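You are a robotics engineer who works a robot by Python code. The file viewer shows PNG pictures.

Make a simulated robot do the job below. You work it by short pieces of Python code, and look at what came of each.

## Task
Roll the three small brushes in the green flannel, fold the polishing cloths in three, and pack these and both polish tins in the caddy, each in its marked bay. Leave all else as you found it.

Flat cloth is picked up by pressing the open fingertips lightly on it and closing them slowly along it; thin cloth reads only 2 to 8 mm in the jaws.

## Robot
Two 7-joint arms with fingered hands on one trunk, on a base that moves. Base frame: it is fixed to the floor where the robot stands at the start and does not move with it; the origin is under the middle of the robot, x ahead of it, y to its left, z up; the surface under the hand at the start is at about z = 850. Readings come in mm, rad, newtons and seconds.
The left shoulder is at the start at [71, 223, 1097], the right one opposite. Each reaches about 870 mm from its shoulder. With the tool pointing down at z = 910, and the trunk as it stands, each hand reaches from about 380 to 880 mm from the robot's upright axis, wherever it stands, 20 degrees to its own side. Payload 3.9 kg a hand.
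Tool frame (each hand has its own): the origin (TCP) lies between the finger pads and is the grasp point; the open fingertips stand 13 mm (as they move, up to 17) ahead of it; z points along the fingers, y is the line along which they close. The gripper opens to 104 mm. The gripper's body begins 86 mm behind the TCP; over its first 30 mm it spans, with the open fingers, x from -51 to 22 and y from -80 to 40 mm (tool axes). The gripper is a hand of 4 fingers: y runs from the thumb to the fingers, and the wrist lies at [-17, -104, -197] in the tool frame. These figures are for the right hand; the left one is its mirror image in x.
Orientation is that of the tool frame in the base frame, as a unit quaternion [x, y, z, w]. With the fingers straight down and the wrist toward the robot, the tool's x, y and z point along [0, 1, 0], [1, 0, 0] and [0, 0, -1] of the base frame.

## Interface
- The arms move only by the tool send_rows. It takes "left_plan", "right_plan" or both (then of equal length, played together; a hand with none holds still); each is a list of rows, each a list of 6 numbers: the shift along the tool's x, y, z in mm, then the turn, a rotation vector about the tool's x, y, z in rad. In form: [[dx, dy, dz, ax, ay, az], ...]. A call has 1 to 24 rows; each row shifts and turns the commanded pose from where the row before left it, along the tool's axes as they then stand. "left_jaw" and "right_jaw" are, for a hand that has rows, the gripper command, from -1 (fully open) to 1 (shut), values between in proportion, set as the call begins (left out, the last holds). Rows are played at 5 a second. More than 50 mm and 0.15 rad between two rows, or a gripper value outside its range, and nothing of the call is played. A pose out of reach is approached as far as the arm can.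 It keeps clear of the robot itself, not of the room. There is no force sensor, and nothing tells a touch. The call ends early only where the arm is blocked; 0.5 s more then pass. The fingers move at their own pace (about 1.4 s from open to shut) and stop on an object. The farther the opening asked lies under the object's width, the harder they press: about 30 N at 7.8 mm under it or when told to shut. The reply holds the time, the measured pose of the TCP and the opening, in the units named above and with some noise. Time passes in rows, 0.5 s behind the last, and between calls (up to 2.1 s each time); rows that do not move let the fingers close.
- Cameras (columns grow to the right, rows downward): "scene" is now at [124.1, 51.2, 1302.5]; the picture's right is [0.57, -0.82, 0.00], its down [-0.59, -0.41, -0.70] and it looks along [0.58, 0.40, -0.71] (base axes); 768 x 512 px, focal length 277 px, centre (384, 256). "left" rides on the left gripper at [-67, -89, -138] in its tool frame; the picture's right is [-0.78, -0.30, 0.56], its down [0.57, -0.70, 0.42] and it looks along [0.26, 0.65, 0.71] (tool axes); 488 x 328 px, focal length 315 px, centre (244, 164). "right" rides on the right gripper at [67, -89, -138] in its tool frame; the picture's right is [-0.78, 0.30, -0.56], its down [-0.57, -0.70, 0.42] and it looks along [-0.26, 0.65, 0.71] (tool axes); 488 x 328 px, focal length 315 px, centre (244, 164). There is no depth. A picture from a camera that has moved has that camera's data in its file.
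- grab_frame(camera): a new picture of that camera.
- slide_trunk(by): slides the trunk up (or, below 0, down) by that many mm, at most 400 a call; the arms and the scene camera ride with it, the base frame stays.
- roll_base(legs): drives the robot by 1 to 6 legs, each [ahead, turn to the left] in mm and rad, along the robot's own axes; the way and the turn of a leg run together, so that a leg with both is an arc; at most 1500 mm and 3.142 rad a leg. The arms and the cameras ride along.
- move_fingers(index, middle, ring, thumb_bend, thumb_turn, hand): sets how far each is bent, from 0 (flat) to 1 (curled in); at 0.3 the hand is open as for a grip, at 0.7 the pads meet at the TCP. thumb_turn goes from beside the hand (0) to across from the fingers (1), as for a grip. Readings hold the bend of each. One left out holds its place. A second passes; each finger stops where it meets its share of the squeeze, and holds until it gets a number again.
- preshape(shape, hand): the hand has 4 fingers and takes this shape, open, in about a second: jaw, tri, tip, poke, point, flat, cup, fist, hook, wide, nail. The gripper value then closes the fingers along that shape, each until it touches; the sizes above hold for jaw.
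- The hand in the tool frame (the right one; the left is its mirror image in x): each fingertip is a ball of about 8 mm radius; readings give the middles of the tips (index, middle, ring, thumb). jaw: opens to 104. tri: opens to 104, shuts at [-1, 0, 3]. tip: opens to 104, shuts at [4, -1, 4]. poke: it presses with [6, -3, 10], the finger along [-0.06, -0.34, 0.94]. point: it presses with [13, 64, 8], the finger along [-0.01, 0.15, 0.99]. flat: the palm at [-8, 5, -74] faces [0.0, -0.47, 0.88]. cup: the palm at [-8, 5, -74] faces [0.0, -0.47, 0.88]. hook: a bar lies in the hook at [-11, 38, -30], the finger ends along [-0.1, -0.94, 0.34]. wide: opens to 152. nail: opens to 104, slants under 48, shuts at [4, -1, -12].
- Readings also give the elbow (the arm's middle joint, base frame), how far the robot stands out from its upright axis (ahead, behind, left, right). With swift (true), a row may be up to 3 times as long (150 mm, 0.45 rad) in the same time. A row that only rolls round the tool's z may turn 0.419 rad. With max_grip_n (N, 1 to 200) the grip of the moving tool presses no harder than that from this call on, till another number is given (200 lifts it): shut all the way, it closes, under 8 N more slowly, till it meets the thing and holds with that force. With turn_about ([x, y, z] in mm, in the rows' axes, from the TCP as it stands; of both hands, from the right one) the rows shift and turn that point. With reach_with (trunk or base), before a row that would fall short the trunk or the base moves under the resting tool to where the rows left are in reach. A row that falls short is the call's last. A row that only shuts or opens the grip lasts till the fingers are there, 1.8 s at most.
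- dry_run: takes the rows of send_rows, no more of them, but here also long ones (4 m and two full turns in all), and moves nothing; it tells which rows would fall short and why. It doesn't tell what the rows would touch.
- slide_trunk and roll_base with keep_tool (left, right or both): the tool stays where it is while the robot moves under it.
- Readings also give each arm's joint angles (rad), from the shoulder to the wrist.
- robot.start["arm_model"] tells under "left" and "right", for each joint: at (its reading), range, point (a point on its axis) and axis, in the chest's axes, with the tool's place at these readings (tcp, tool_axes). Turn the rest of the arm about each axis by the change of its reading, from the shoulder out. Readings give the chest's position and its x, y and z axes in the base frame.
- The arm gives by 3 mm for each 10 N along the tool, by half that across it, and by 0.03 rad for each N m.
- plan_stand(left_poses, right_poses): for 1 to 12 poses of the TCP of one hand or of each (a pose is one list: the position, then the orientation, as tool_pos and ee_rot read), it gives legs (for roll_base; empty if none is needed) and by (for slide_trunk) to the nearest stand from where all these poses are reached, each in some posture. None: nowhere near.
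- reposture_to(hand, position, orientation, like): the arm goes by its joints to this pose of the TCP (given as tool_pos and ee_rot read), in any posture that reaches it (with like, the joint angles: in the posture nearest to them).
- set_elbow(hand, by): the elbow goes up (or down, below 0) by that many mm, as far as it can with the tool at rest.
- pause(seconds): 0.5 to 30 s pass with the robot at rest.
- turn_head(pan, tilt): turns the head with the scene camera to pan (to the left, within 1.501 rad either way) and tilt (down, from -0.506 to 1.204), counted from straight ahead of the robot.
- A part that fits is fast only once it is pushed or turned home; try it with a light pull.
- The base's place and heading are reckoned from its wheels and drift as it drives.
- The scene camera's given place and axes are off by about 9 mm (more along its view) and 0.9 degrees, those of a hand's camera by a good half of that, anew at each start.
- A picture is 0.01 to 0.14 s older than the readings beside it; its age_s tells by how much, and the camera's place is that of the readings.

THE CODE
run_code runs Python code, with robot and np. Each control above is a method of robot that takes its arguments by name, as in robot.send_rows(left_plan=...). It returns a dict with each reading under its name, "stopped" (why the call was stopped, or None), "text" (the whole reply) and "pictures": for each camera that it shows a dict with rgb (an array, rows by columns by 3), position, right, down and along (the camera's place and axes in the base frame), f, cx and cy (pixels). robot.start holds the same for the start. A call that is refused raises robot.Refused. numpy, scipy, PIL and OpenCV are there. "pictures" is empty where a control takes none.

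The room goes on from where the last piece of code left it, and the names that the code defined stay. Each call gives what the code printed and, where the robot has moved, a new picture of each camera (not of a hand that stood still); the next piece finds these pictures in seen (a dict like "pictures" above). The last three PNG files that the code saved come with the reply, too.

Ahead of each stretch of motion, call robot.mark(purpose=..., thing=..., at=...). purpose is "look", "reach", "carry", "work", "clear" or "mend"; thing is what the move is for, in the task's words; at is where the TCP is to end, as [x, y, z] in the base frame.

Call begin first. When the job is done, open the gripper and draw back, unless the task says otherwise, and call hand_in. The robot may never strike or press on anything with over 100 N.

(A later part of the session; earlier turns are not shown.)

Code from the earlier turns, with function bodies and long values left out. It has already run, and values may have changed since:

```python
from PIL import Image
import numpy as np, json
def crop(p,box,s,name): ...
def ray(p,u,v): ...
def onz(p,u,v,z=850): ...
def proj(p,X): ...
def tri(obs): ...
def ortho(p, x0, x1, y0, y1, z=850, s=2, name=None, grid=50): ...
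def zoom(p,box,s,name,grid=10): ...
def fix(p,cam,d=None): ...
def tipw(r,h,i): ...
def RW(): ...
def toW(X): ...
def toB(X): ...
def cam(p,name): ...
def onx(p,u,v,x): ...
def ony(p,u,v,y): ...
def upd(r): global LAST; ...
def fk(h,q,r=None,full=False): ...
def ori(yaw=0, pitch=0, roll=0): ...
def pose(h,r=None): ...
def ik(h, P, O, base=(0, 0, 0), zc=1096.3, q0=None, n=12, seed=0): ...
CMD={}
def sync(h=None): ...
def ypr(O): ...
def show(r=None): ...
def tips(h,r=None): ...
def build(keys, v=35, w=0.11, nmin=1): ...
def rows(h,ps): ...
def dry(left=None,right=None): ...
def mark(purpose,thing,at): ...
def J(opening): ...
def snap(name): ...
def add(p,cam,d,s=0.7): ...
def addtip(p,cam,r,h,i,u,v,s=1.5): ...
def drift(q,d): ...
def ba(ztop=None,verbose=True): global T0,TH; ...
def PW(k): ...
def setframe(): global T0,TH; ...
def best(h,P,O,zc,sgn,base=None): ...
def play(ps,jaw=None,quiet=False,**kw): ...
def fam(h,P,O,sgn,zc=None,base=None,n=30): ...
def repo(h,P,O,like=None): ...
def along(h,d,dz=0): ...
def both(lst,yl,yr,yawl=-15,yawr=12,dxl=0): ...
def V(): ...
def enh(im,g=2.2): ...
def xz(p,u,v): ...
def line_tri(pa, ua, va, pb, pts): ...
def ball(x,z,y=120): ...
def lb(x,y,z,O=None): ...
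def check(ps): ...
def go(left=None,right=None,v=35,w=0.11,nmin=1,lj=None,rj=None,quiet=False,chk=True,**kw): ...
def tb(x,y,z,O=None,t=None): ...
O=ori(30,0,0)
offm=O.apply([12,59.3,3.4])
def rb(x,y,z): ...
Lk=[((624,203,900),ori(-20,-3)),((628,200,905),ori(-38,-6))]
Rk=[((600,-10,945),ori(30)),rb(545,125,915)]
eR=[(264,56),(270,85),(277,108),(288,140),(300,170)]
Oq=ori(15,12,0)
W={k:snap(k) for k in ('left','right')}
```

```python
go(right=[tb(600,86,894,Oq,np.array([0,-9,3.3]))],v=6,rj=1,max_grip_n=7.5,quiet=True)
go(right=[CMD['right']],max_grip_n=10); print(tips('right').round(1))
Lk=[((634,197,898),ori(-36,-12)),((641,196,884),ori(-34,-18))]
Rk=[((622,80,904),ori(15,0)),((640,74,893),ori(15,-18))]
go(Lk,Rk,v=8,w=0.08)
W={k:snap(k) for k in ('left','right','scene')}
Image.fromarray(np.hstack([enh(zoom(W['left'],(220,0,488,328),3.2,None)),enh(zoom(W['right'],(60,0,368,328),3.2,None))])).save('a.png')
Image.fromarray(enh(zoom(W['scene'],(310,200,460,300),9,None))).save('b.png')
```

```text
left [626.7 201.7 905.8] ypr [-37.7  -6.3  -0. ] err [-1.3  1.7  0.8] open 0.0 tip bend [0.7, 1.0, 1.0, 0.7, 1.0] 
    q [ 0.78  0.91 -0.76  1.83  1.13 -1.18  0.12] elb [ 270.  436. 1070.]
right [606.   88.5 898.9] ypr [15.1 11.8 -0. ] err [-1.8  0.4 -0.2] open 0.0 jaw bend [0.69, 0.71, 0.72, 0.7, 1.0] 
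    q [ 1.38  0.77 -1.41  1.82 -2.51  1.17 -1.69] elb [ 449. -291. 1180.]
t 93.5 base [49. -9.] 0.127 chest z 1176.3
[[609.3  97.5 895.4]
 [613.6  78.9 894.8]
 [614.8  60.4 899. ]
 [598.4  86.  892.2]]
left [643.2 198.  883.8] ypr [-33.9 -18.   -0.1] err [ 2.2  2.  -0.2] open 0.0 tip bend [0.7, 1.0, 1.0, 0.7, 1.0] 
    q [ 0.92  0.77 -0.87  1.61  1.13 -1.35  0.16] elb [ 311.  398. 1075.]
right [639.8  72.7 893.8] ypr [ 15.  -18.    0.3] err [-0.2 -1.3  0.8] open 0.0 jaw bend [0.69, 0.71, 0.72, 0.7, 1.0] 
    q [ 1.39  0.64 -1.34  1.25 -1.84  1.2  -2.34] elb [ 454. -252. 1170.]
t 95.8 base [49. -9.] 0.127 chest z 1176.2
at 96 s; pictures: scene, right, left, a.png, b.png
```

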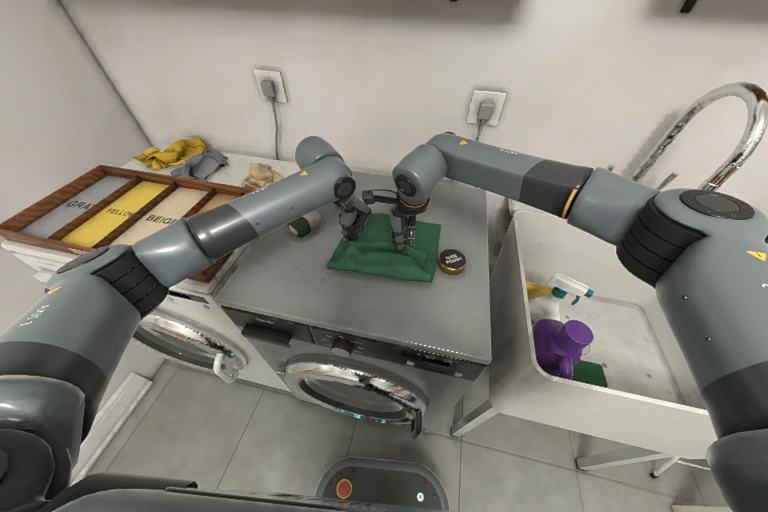

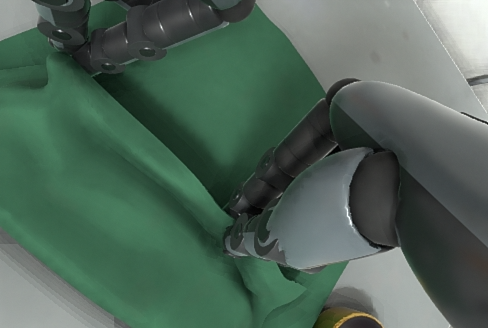

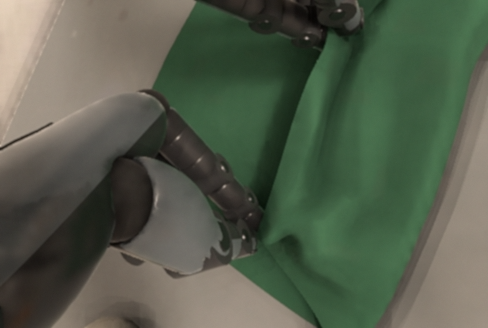

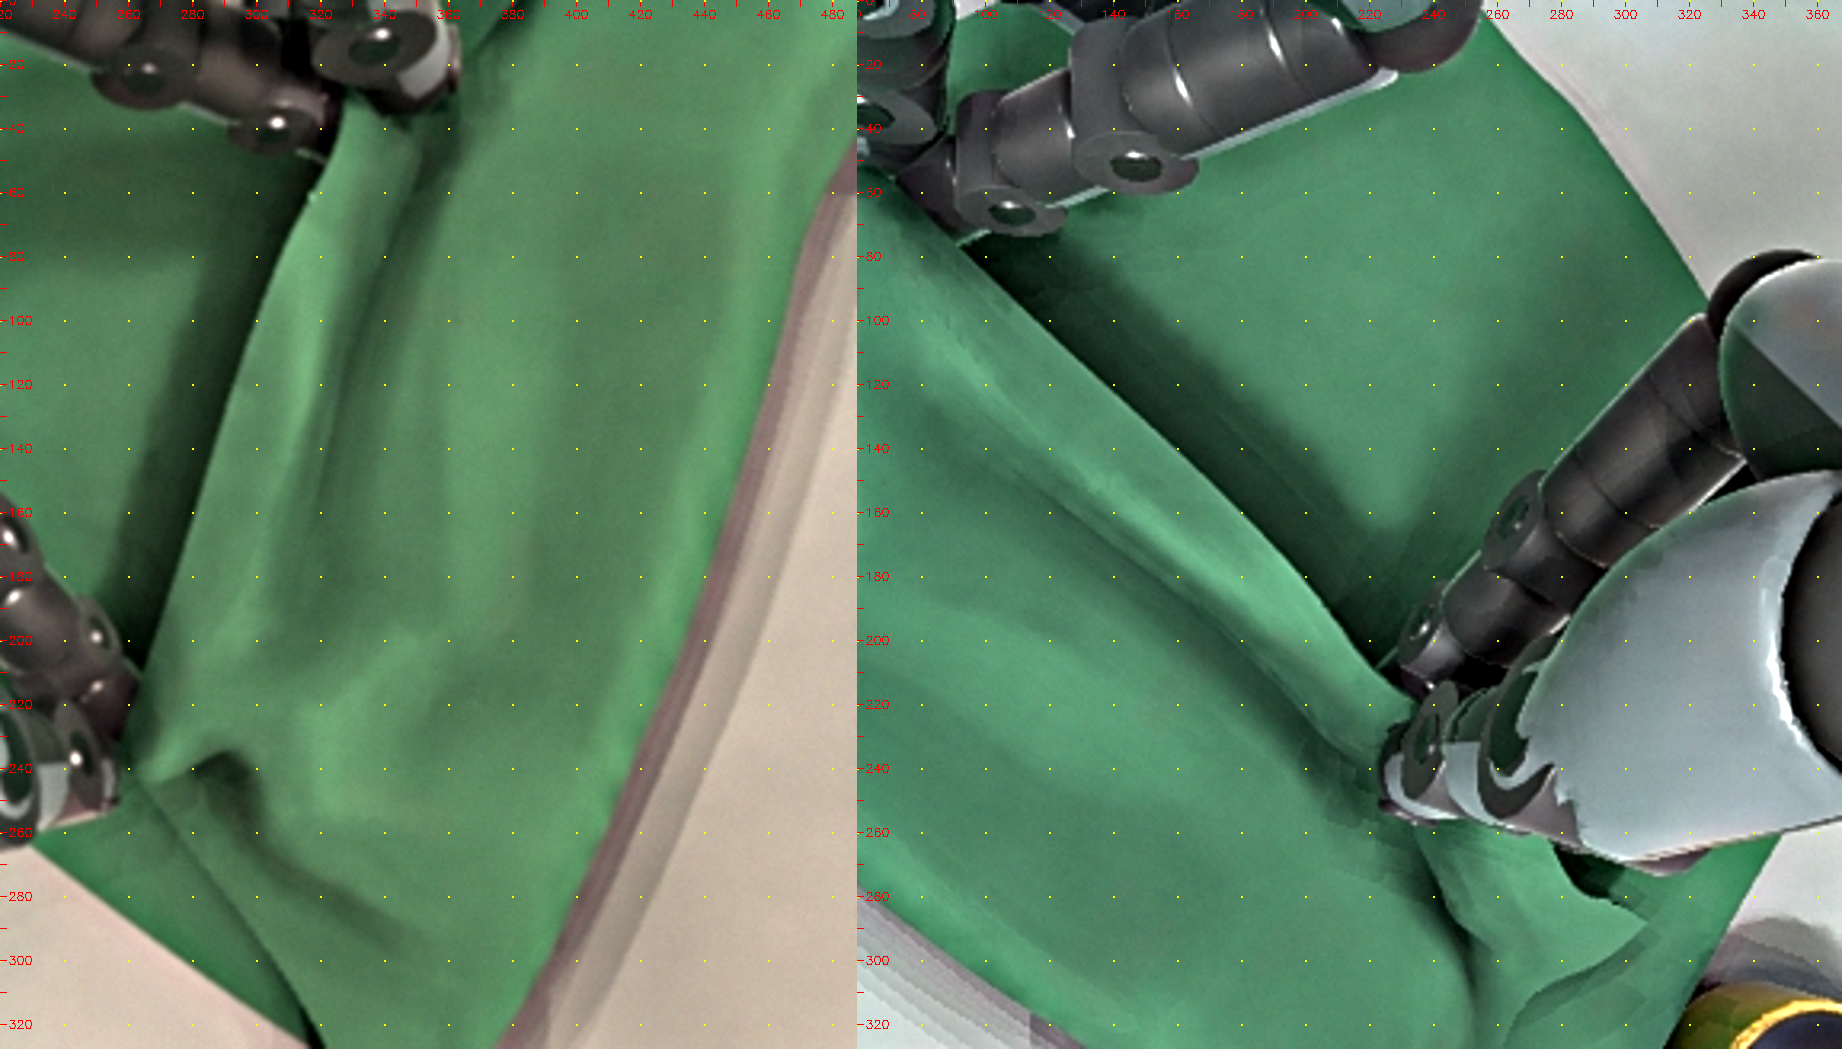

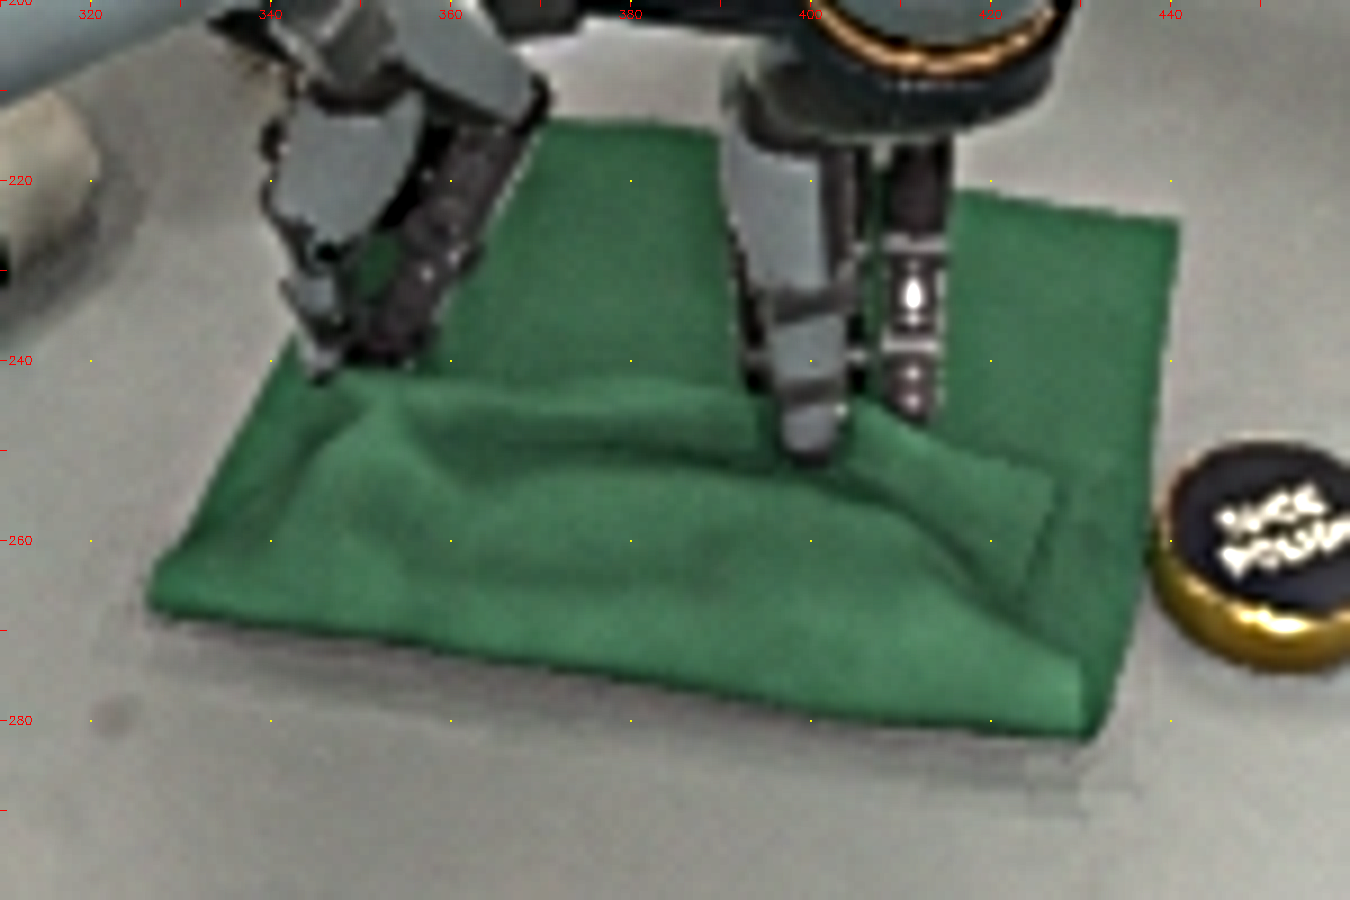

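```python
mark('work','green flannel',(640,62,880))
go([((642,194,872),ori(-34,-22))],[((641,63,879),ori(15,-22))],v=6,quiet=True)
mark('clear','green flannel',(690,40,920))
go([CMD['left']],[CMD['right']],lj=J(24),rj=J(24),quiet=True)
go([((656,198,884),ori(-34,-20)),((700,225,930),ori(-38,-8))],[((655,62,891),ori(15,-20)),((700,20,935),ori(20,-8))],v=[10,24])
W={k:snap(k) for k in ('left','right','scene')}
Image.fromarray(enh(zoom(W['scene'],(310,200,460,300),9,None))).save('b.png')
```

```text
left [700.8 227.8 932.2] ypr [-37.9  -8.    0.2] err [0.8 2.8 2.2] open 24.8 tip bend [0.61, 0.93, 0.95, 0.6, 1.0] 
    q [ 0.99  0.78 -0.78  1.46  1.24 -1.23 -0.08] elb [ 318.  400. 1099.]
right [701.1  19.6 932.8] ypr [20.2 -8.   0.2] err [ 1.1 -0.4 -2.2] open 24.0 jaw bend [0.61, 0.61, 0.61, 0.6, 1.0] 
    q [ 1.38  0.82 -1.29  1.3  -1.84  1.07 -2.53] elb [ 444. -303. 1185.]
t 100.1 base [49. -9.] 0.127 chest z 1176.8
at 100 s; pictures: scene, right, left, b.png
```

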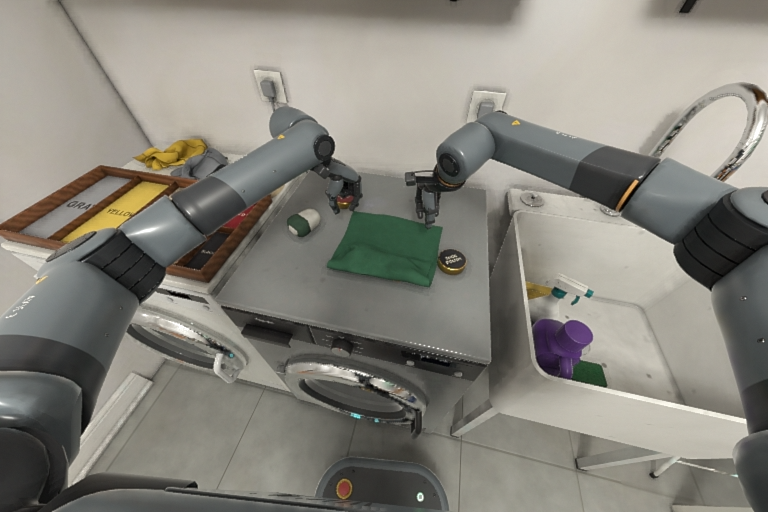

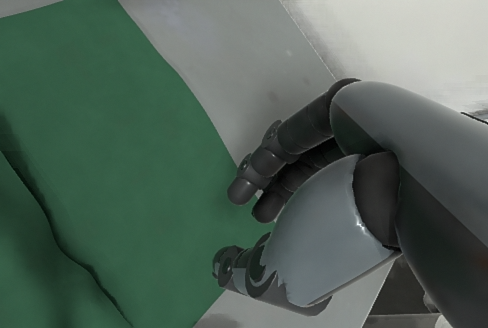

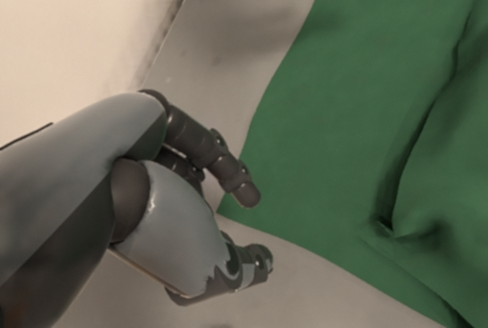

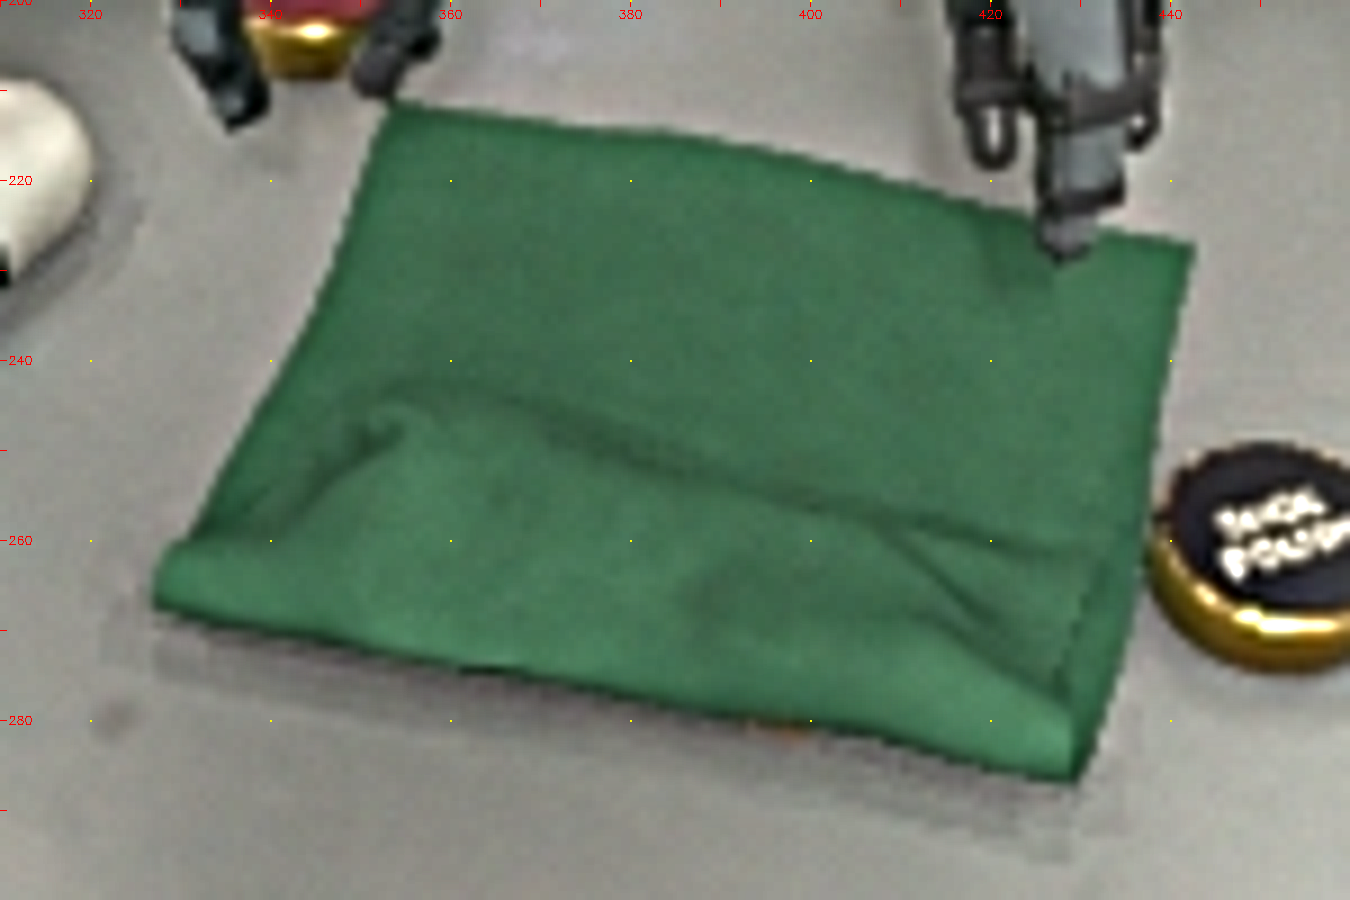

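```python
W=V()
a=ortho(W['left'],600,830,110,290,z=852,s=3.5,grid=20); b=ortho(W['right'],600,830,-60,120,z=852,s=3.5,grid=20)
Image.fromarray(np.hstack([a,b])).save('a.png')
ortho(W['scene'],520,850,-100,300,z=852,s=3,name='b.png')
```

```text
at 100 s; pictures: a.png, b.png
```

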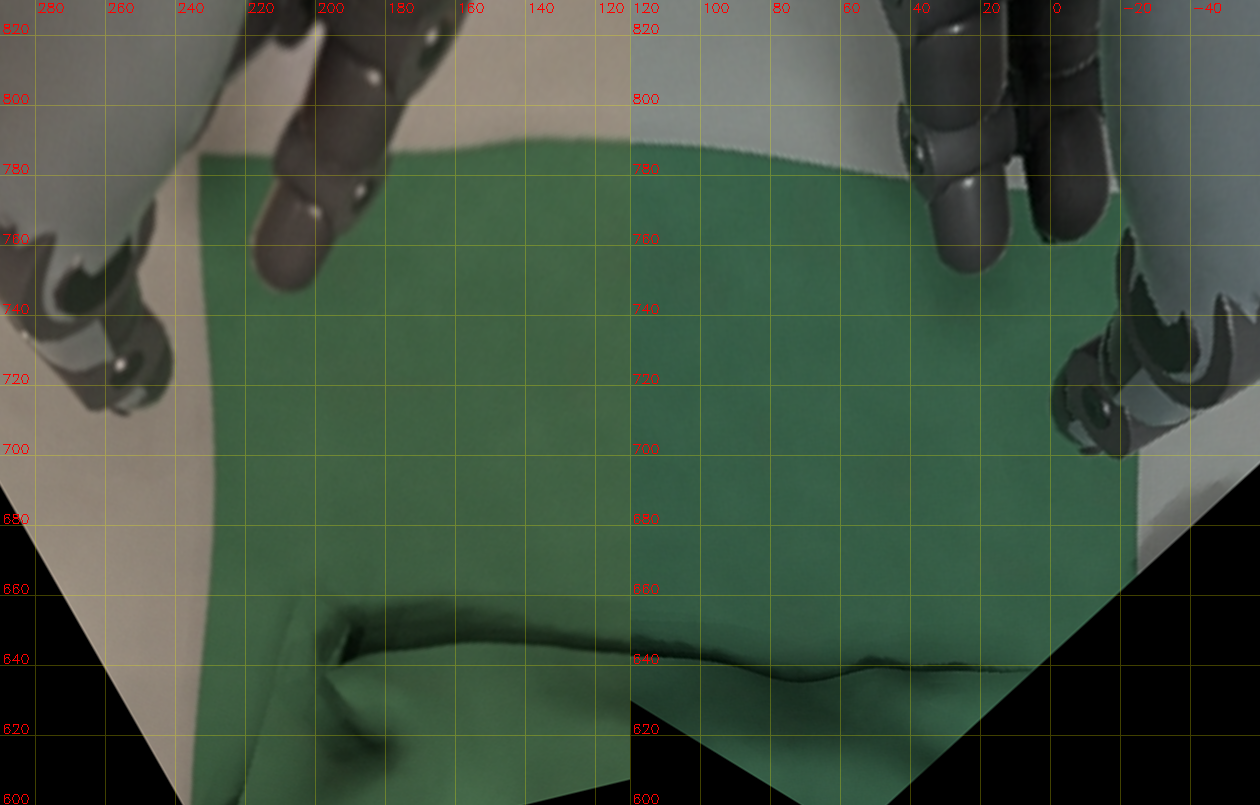

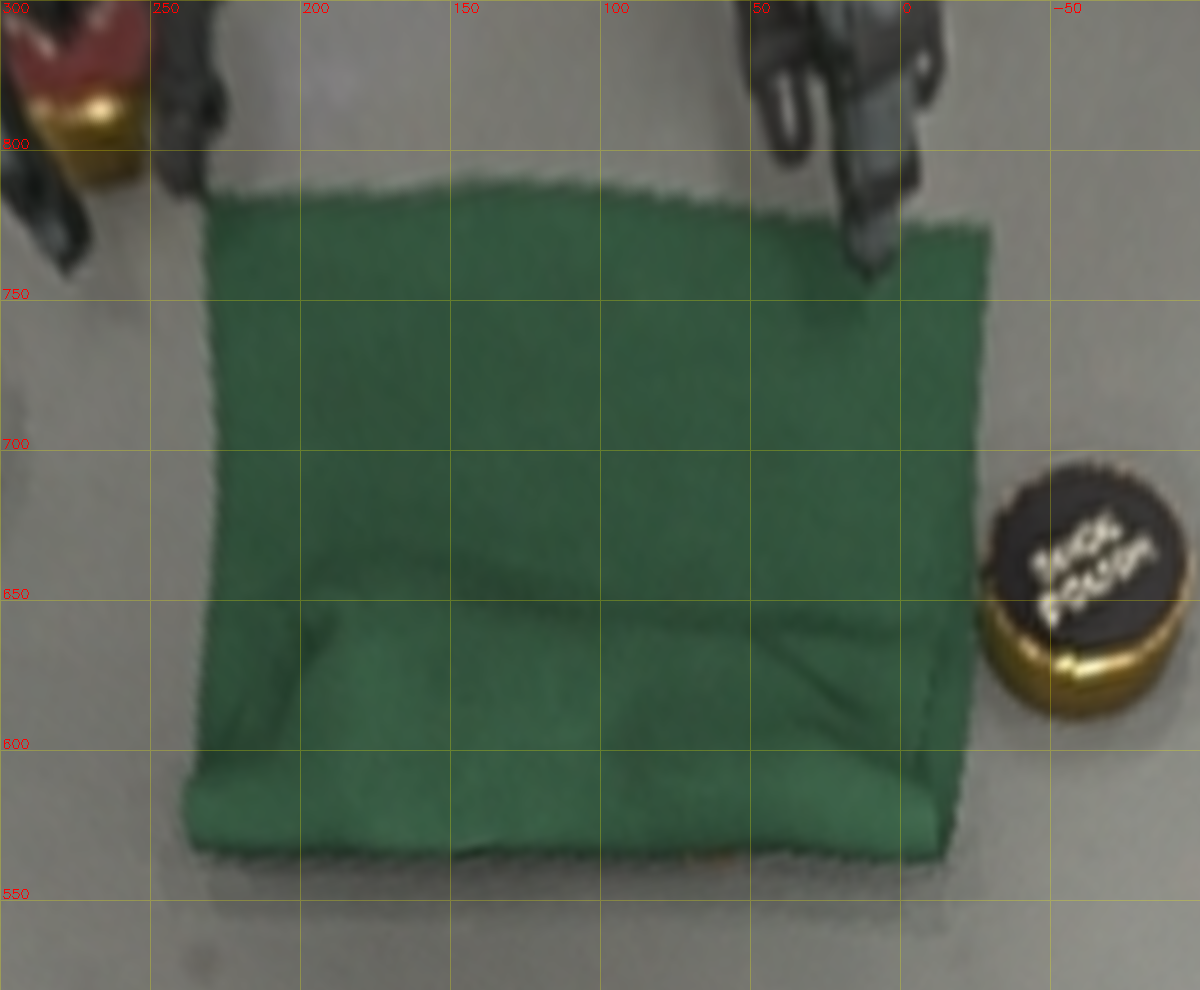

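```python
mark('reach','green flannel',(751,-8,862))
r=upd(robot.preshape(shape='jaw',hand='left'))
OL=ori(-45);OR=ori(30)
for yr in (36,33,30,27):
    try: check(build({'right':[((751,-8,890),ori(yr)),((751,-8,860),ori(yr)),((762,2,860),ori(yr))]})); break
    except RuntimeError as e: print(yr,str(e)[:150])
OR=ori(yr); print(yr)
go([((755,212,900),OL),((761,209,869),OL)],[((745,-5,900),OR),((750,-9,869),OR)],v=[24,12],lj=J(34),rj=J(34))
def press(hs,zc={'left':862.2,'right':862.8},dp=2.0,extra=0):
    k={}
    for h in hs:
        P,O=CMD[h]; e=pose(h)[0][2]-P[2]; k[h]=[(np.array([P[0],P[1],zc[h]+extra-dp-e]),O)]
    go(**k,v=4)
press(['left','right']); print(tips('left').round(1),tips('right').round(1))
```

```text
36 DRY: right hand would fall short: row 4, 6 (row 4: joint 7 at its end (1 is at the shoulder); short by 7.0 mm and 0.035 rad; another posture of the ar
33
left [761.1 210.6 869. ] ypr [-44.6  -0.    0. ] err [0.1 1.6 0. ] open 33.2 jaw bend [0.58, 0.57, 0.57, 0.57, 1.0] 
    q [ 1.03  0.56 -0.78  1.03  1.33 -1.03 -0.47] elb [ 350.  341. 1081.]
right [750.4  -8.5 867.9] ypr [33.  -0.3 -0.1] err [ 0.4  0.5 -1.1] open 33.9 jaw bend [0.57, 0.57, 0.57, 0.57, 1.0] 
    q [ 1.2   0.8  -1.25  1.13 -1.76  0.74 -2.99] elb [ 433. -314. 1141.]
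t 103.1 base [49. -9.] 0.127 chest z 1176.8
left [760.3 210.3 862.5] ypr [-44.8   0.2   0.1] err [-0.7  1.3  2.3] open 33.9 jaw bend [0.57, 0.57, 0.57, 0.57, 1.0] 
    q [ 1.03  0.55 -0.78  1.02  1.33 -1.02 -0.48] elb [ 351.  341. 1077.]
right [749.1  -8.9 862.3] ypr [32.9  0.2 -0.3] err [-0.9  0.1  0.4] open 34.3 jaw bend [0.57, 0.57, 0.57, 0.57, 1.0] 
    q [ 1.19  0.79 -1.26  1.12 -1.77  0.73 -2.99] elb [ 432. -311. 1134.]
t 104.3 base [49. -9.] 0.127 chest z 1178.4
[[771.6 186.8 858.1]
 [786.1 199.9 858.4]
 [800.7 215.4 863.4]
 [741.  228.6 858.8]] [[765.3  12.  858.2]
 [776.1  -5.  858.8]
 [787.2 -21.7 862.5]
 [727.6 -23.5 859.4]]
at 104 s; pictures: scene, right, left
```

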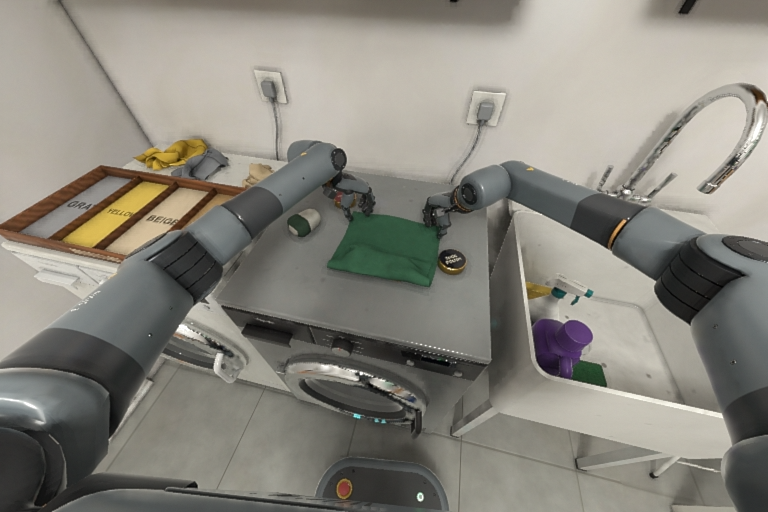

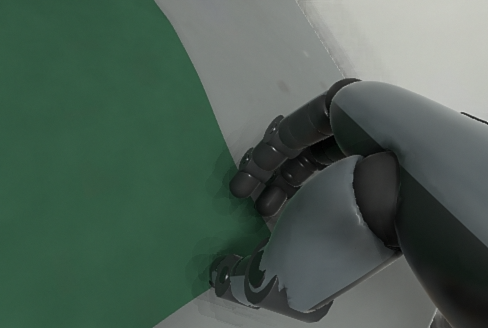

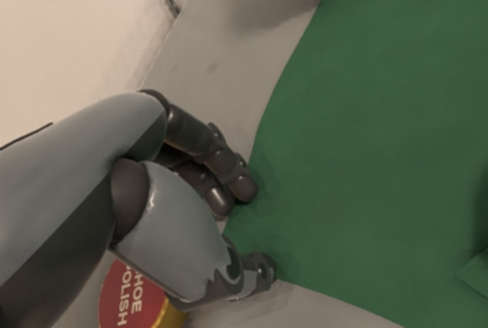

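```python
def sh(h,d,O=None): return (CMD[h][0]+np.array(d,float),O or CMD[h][1])
go([sh('left',(-8,-12,0))],[sh('right',(-10,9,-0.5))],v=3.5,lj=1,rj=1,max_grip_n=7.5)
mark('work','green flannel',(540,5,875))
go([sh('left',(-12,0,35))],[sh('right',(-12,0,35))],v=10,max_grip_n=12)
W={k:snap(k) for k in ('left','right','scene')}
Image.fromarray(enh(zoom(W['scene'],(310,180,470,300),8,None))).save('b.png')
```

```text
left [753.5 197.7 863.6] ypr [-44.8   0.4  -0.1] err [0.5 0.7 3.4] open 0.0 jaw bend [0.69, 0.71, 0.71, 0.7, 1.0] 
    q [ 1.    0.56 -0.78  1.09  1.3  -1.02 -0.43] elb [ 348.  347. 1072.]
right [739.3   1.2 864.1] ypr [33.   0.3 -0.1] err [-0.7  1.2  2.7] open 0.1 jaw bend [0.68, 0.71, 0.7, 0.69, 1.0] 
    q [ 1.2   0.8  -1.27  1.16 -1.8   0.74 -2.93] elb [ 431. -313. 1136.]
t 106.0 base [49. -9.] 0.127 chest z 1178.3
left [741.8 200.  895.9] ypr [-44.7  -0.    0. ] err [0.8 3.  0.7] open 0.0 jaw bend [0.7, 0.71, 0.71, 0.7, 1.0] 
    q [ 0.99  0.63 -0.76  1.24  1.28 -1.08 -0.34] elb [ 332.  366. 1077.]
right [ 7.272e+02 -4.000e-01  8.967e+02] ypr [32.9 -0.3 -0.2] err [-0.8 -0.4  0.3] open 0.1 jaw bend [0.7, 0.71, 0.72, 0.7, 1.0] 
    q [ 1.24  0.86 -1.26  1.27 -1.81  0.8  -2.87] elb [ 429. -327. 1156.]
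t 107.5 base [49. -9.] 0.127 chest z 1177.5
at 108 s; pictures: scene, right, left, b.png
```

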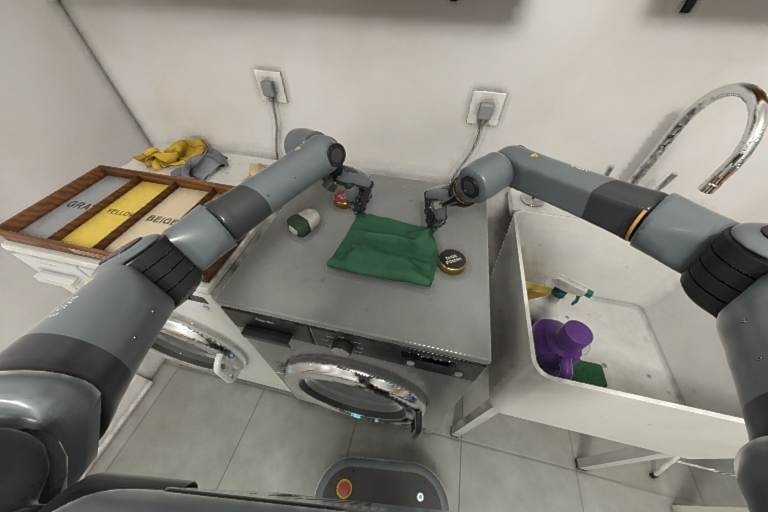

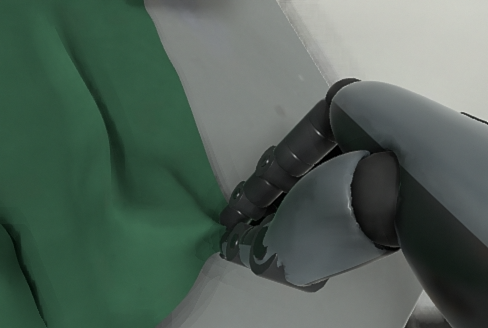

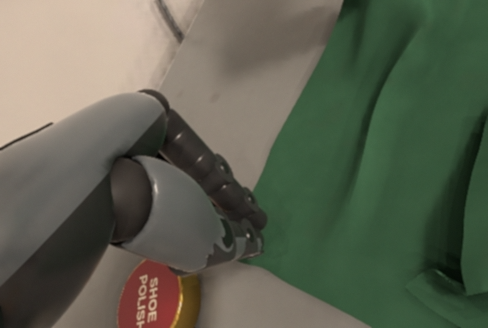

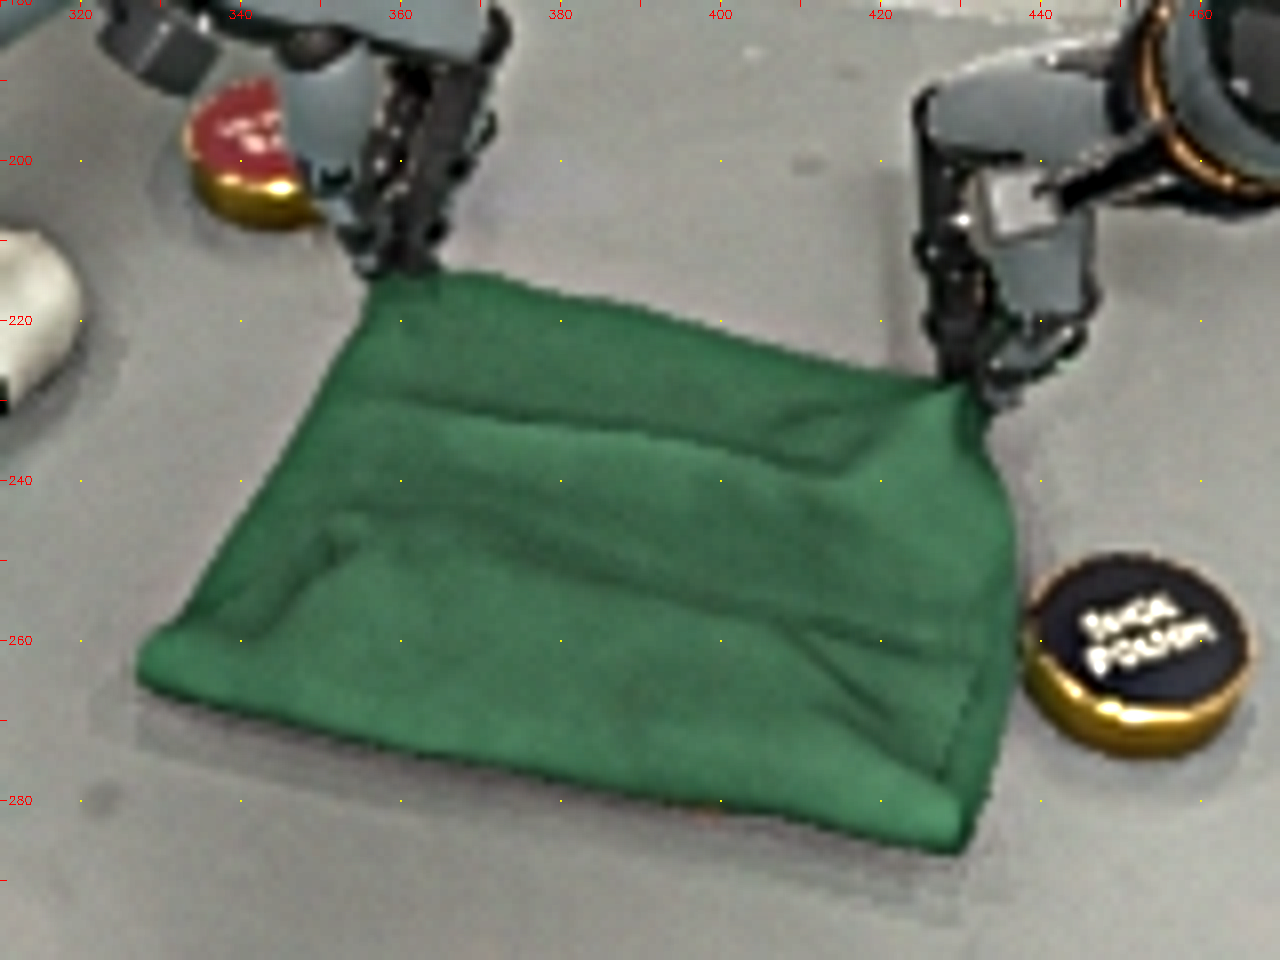

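```python
W=V(); ortho(W['left'],640,830,110,290,z=852,s=5,grid=20,name='a.png'); ortho(W['scene'],640,830,110,290,z=852,s=5,grid=20,name='b.png')
```

```text
at 108 s; pictures: a.png, b.png
```

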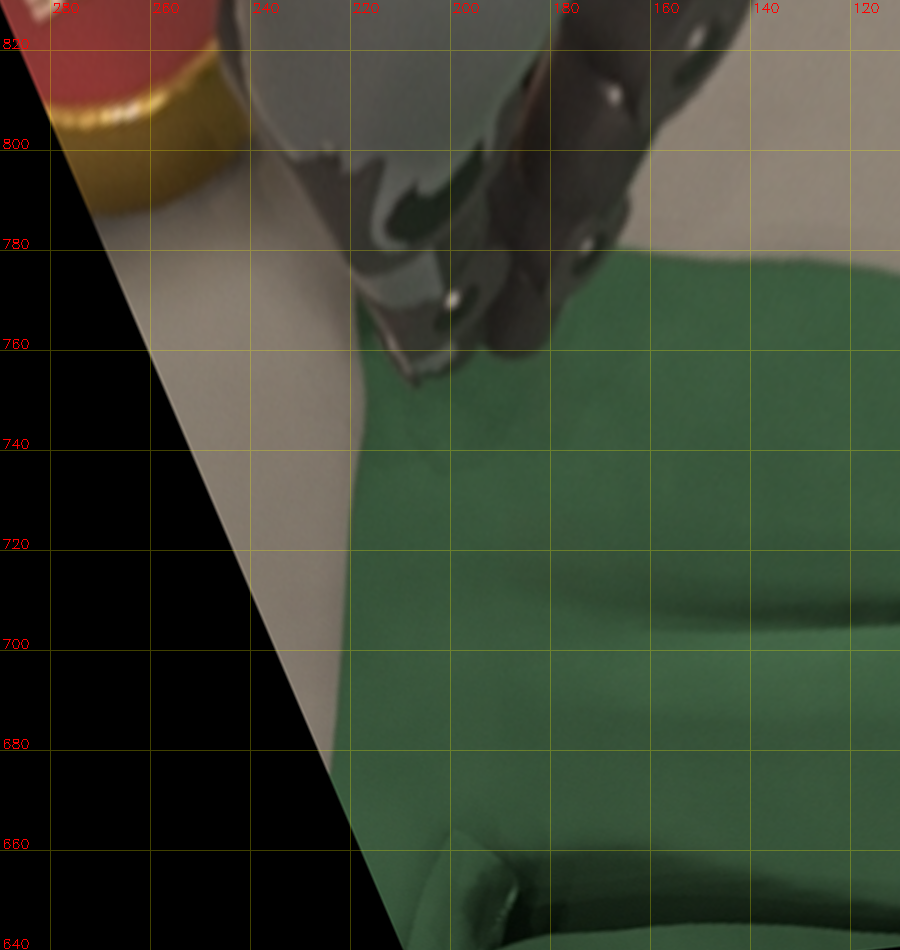

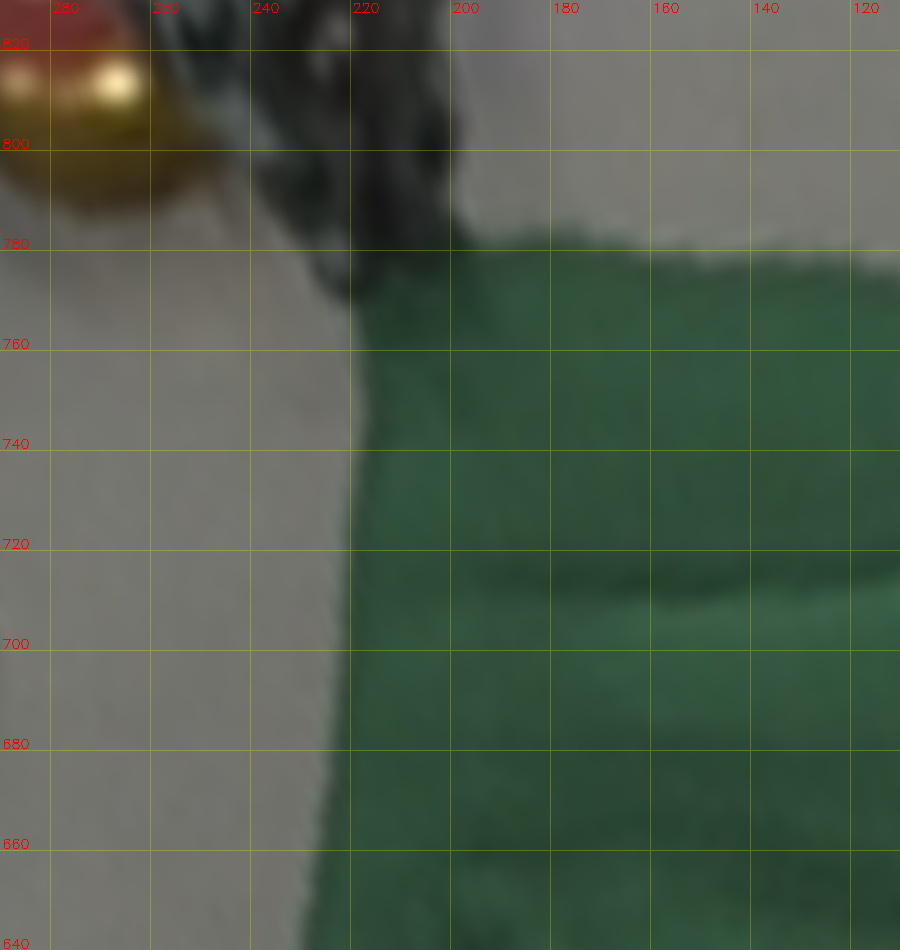

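```python
mark('mend','green flannel',(750,189,861))
OL=ori(-50,2)
go([((750,189,880),OL),((750,188,868),OL)],v=[10,8],lj=J(45),quiet=True)
press(['left'],extra=0.3); print(tips('left').round(1))
go([sh('left',(-6,-8,0))],v=2.5,lj=1,max_grip_n=7.5); print(tips('left').round(1))
pa=snap('left')
go([((735,184,897),OL)],v=10,max_grip_n=12)
pb=snap('left'); Image.fromarray(np.hstack([enh(zoom(pa,(180,120,380,328),4,None)),enh(zoom(pb,(180,120,380,328),4,None))])).save('a.png')
```

```text
left [751.1 190.6 864.4] ypr [-49.9   2.    0.2] err [1.1 2.6 3.8] open 44.8 jaw bend [0.53, 0.53, 0.53, 0.52, 1.0] 
    q [ 0.99  0.55 -0.75  1.09  1.35 -1.03 -0.55] elb [ 344.  342. 1070.]
right [ 7.270e+02 -7.000e-01  8.968e+02] ypr [32.9 -0.2 -0.2] err [-1.  -0.7  0.4] open 0.1 jaw bend [0.7, 0.71, 0.72, 0.7, 1.0] 
    q [ 1.24  0.86 -1.26  1.27 -1.81  0.8  -2.87] elb [ 429. -327. 1156.]
t 109.9 base [49. -9.] 0.127 chest z 1177.6
[[763.5 161.6 861.2]
 [779.  175.  861.8]
 [795.2 187.4 865.7]
 [732.6 215.6 860.5]]
left [744.6 181.3 864.2] ypr [-49.9   2.    0.3] err [0.6 1.3 3.6] open 12.9 jaw bend [0.67, 0.67, 0.67, 0.62, 1.0] 
    q [ 0.99  0.58 -0.78  1.14  1.35 -1.02 -0.5 ] elb [ 341.  351. 1071.]
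right [ 7.268e+02 -4.000e-01  8.970e+02] ypr [32.9 -0.2 -0.2] err [-1.2 -0.4  0.6] open 0.1 jaw bend [0.7, 0.71, 0.72, 0.7, 1.0] 
    q [ 1.24  0.86 -1.26  1.27 -1.81  0.8  -2.87] elb [ 433. -326. 1155.]
t 111.4 base [49. -9.] 0.127 chest z 1177.1
[[745.6 167.  860.7]
 [760.2 179.8 860.3]
 [775.  192.1 864.9]
 [731.7 196.4 860.7]]
left [734.8 185.8 898. ] ypr [-49.9   2.    0. ] err [-0.2  1.8  1. ] open 0.1 jaw bend [0.7, 0.71, 0.71, 0.7, 1.0] 
    q [ 0.98  0.64 -0.76  1.26  1.35 -1.07 -0.43] elb [ 335.  367. 1078.]
right [ 7.274e+02 -5.000e-01  8.965e+02] ypr [32.9 -0.3 -0.2] err [-0.6 -0.5  0.1] open 0.1 jaw bend [0.7, 0.71, 0.72, 0.7, 1.0] 
    q [ 1.24  0.86 -1.26  1.27 -1.81  0.8  -2.87] elb [ 433. -326. 1155.]
t 113.0 base [49. -9.] 0.127 chest z 1177.0
at 113 s; pictures: scene, left, a.png
```

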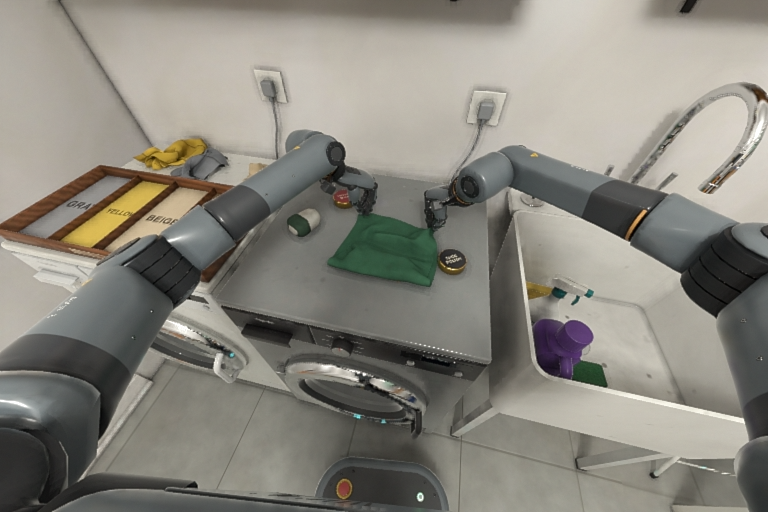

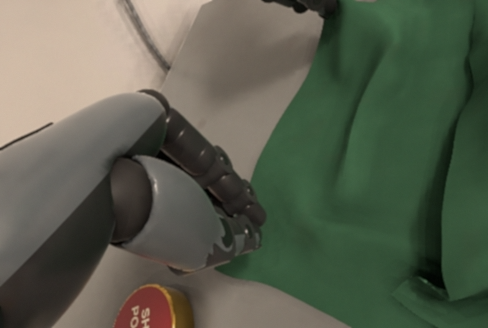

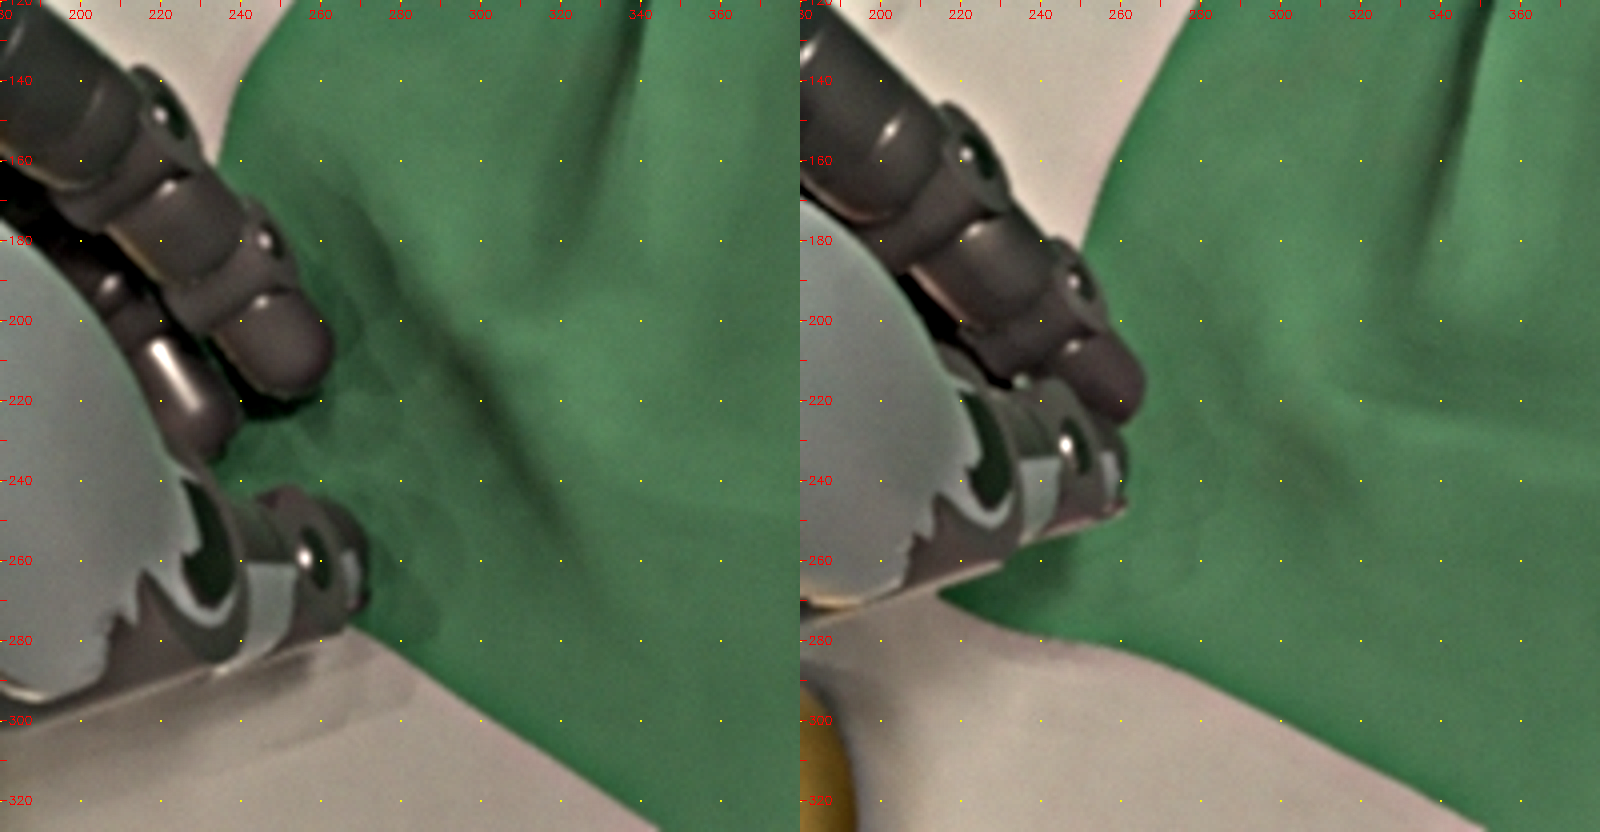

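```python
W=V(); Image.fromarray(np.hstack([ortho(pa,640,830,110,290,z=852,s=4.5,grid=20),ortho(W['left'],640,830,110,290,z=852,s=4.5,grid=20)])).save('a.png'); Image.fromarray(enh(zoom(W['scene'],(310,180,470,300),8,None))).save('b.png')
```

```text
at 113 s; pictures: a.png, b.png
```

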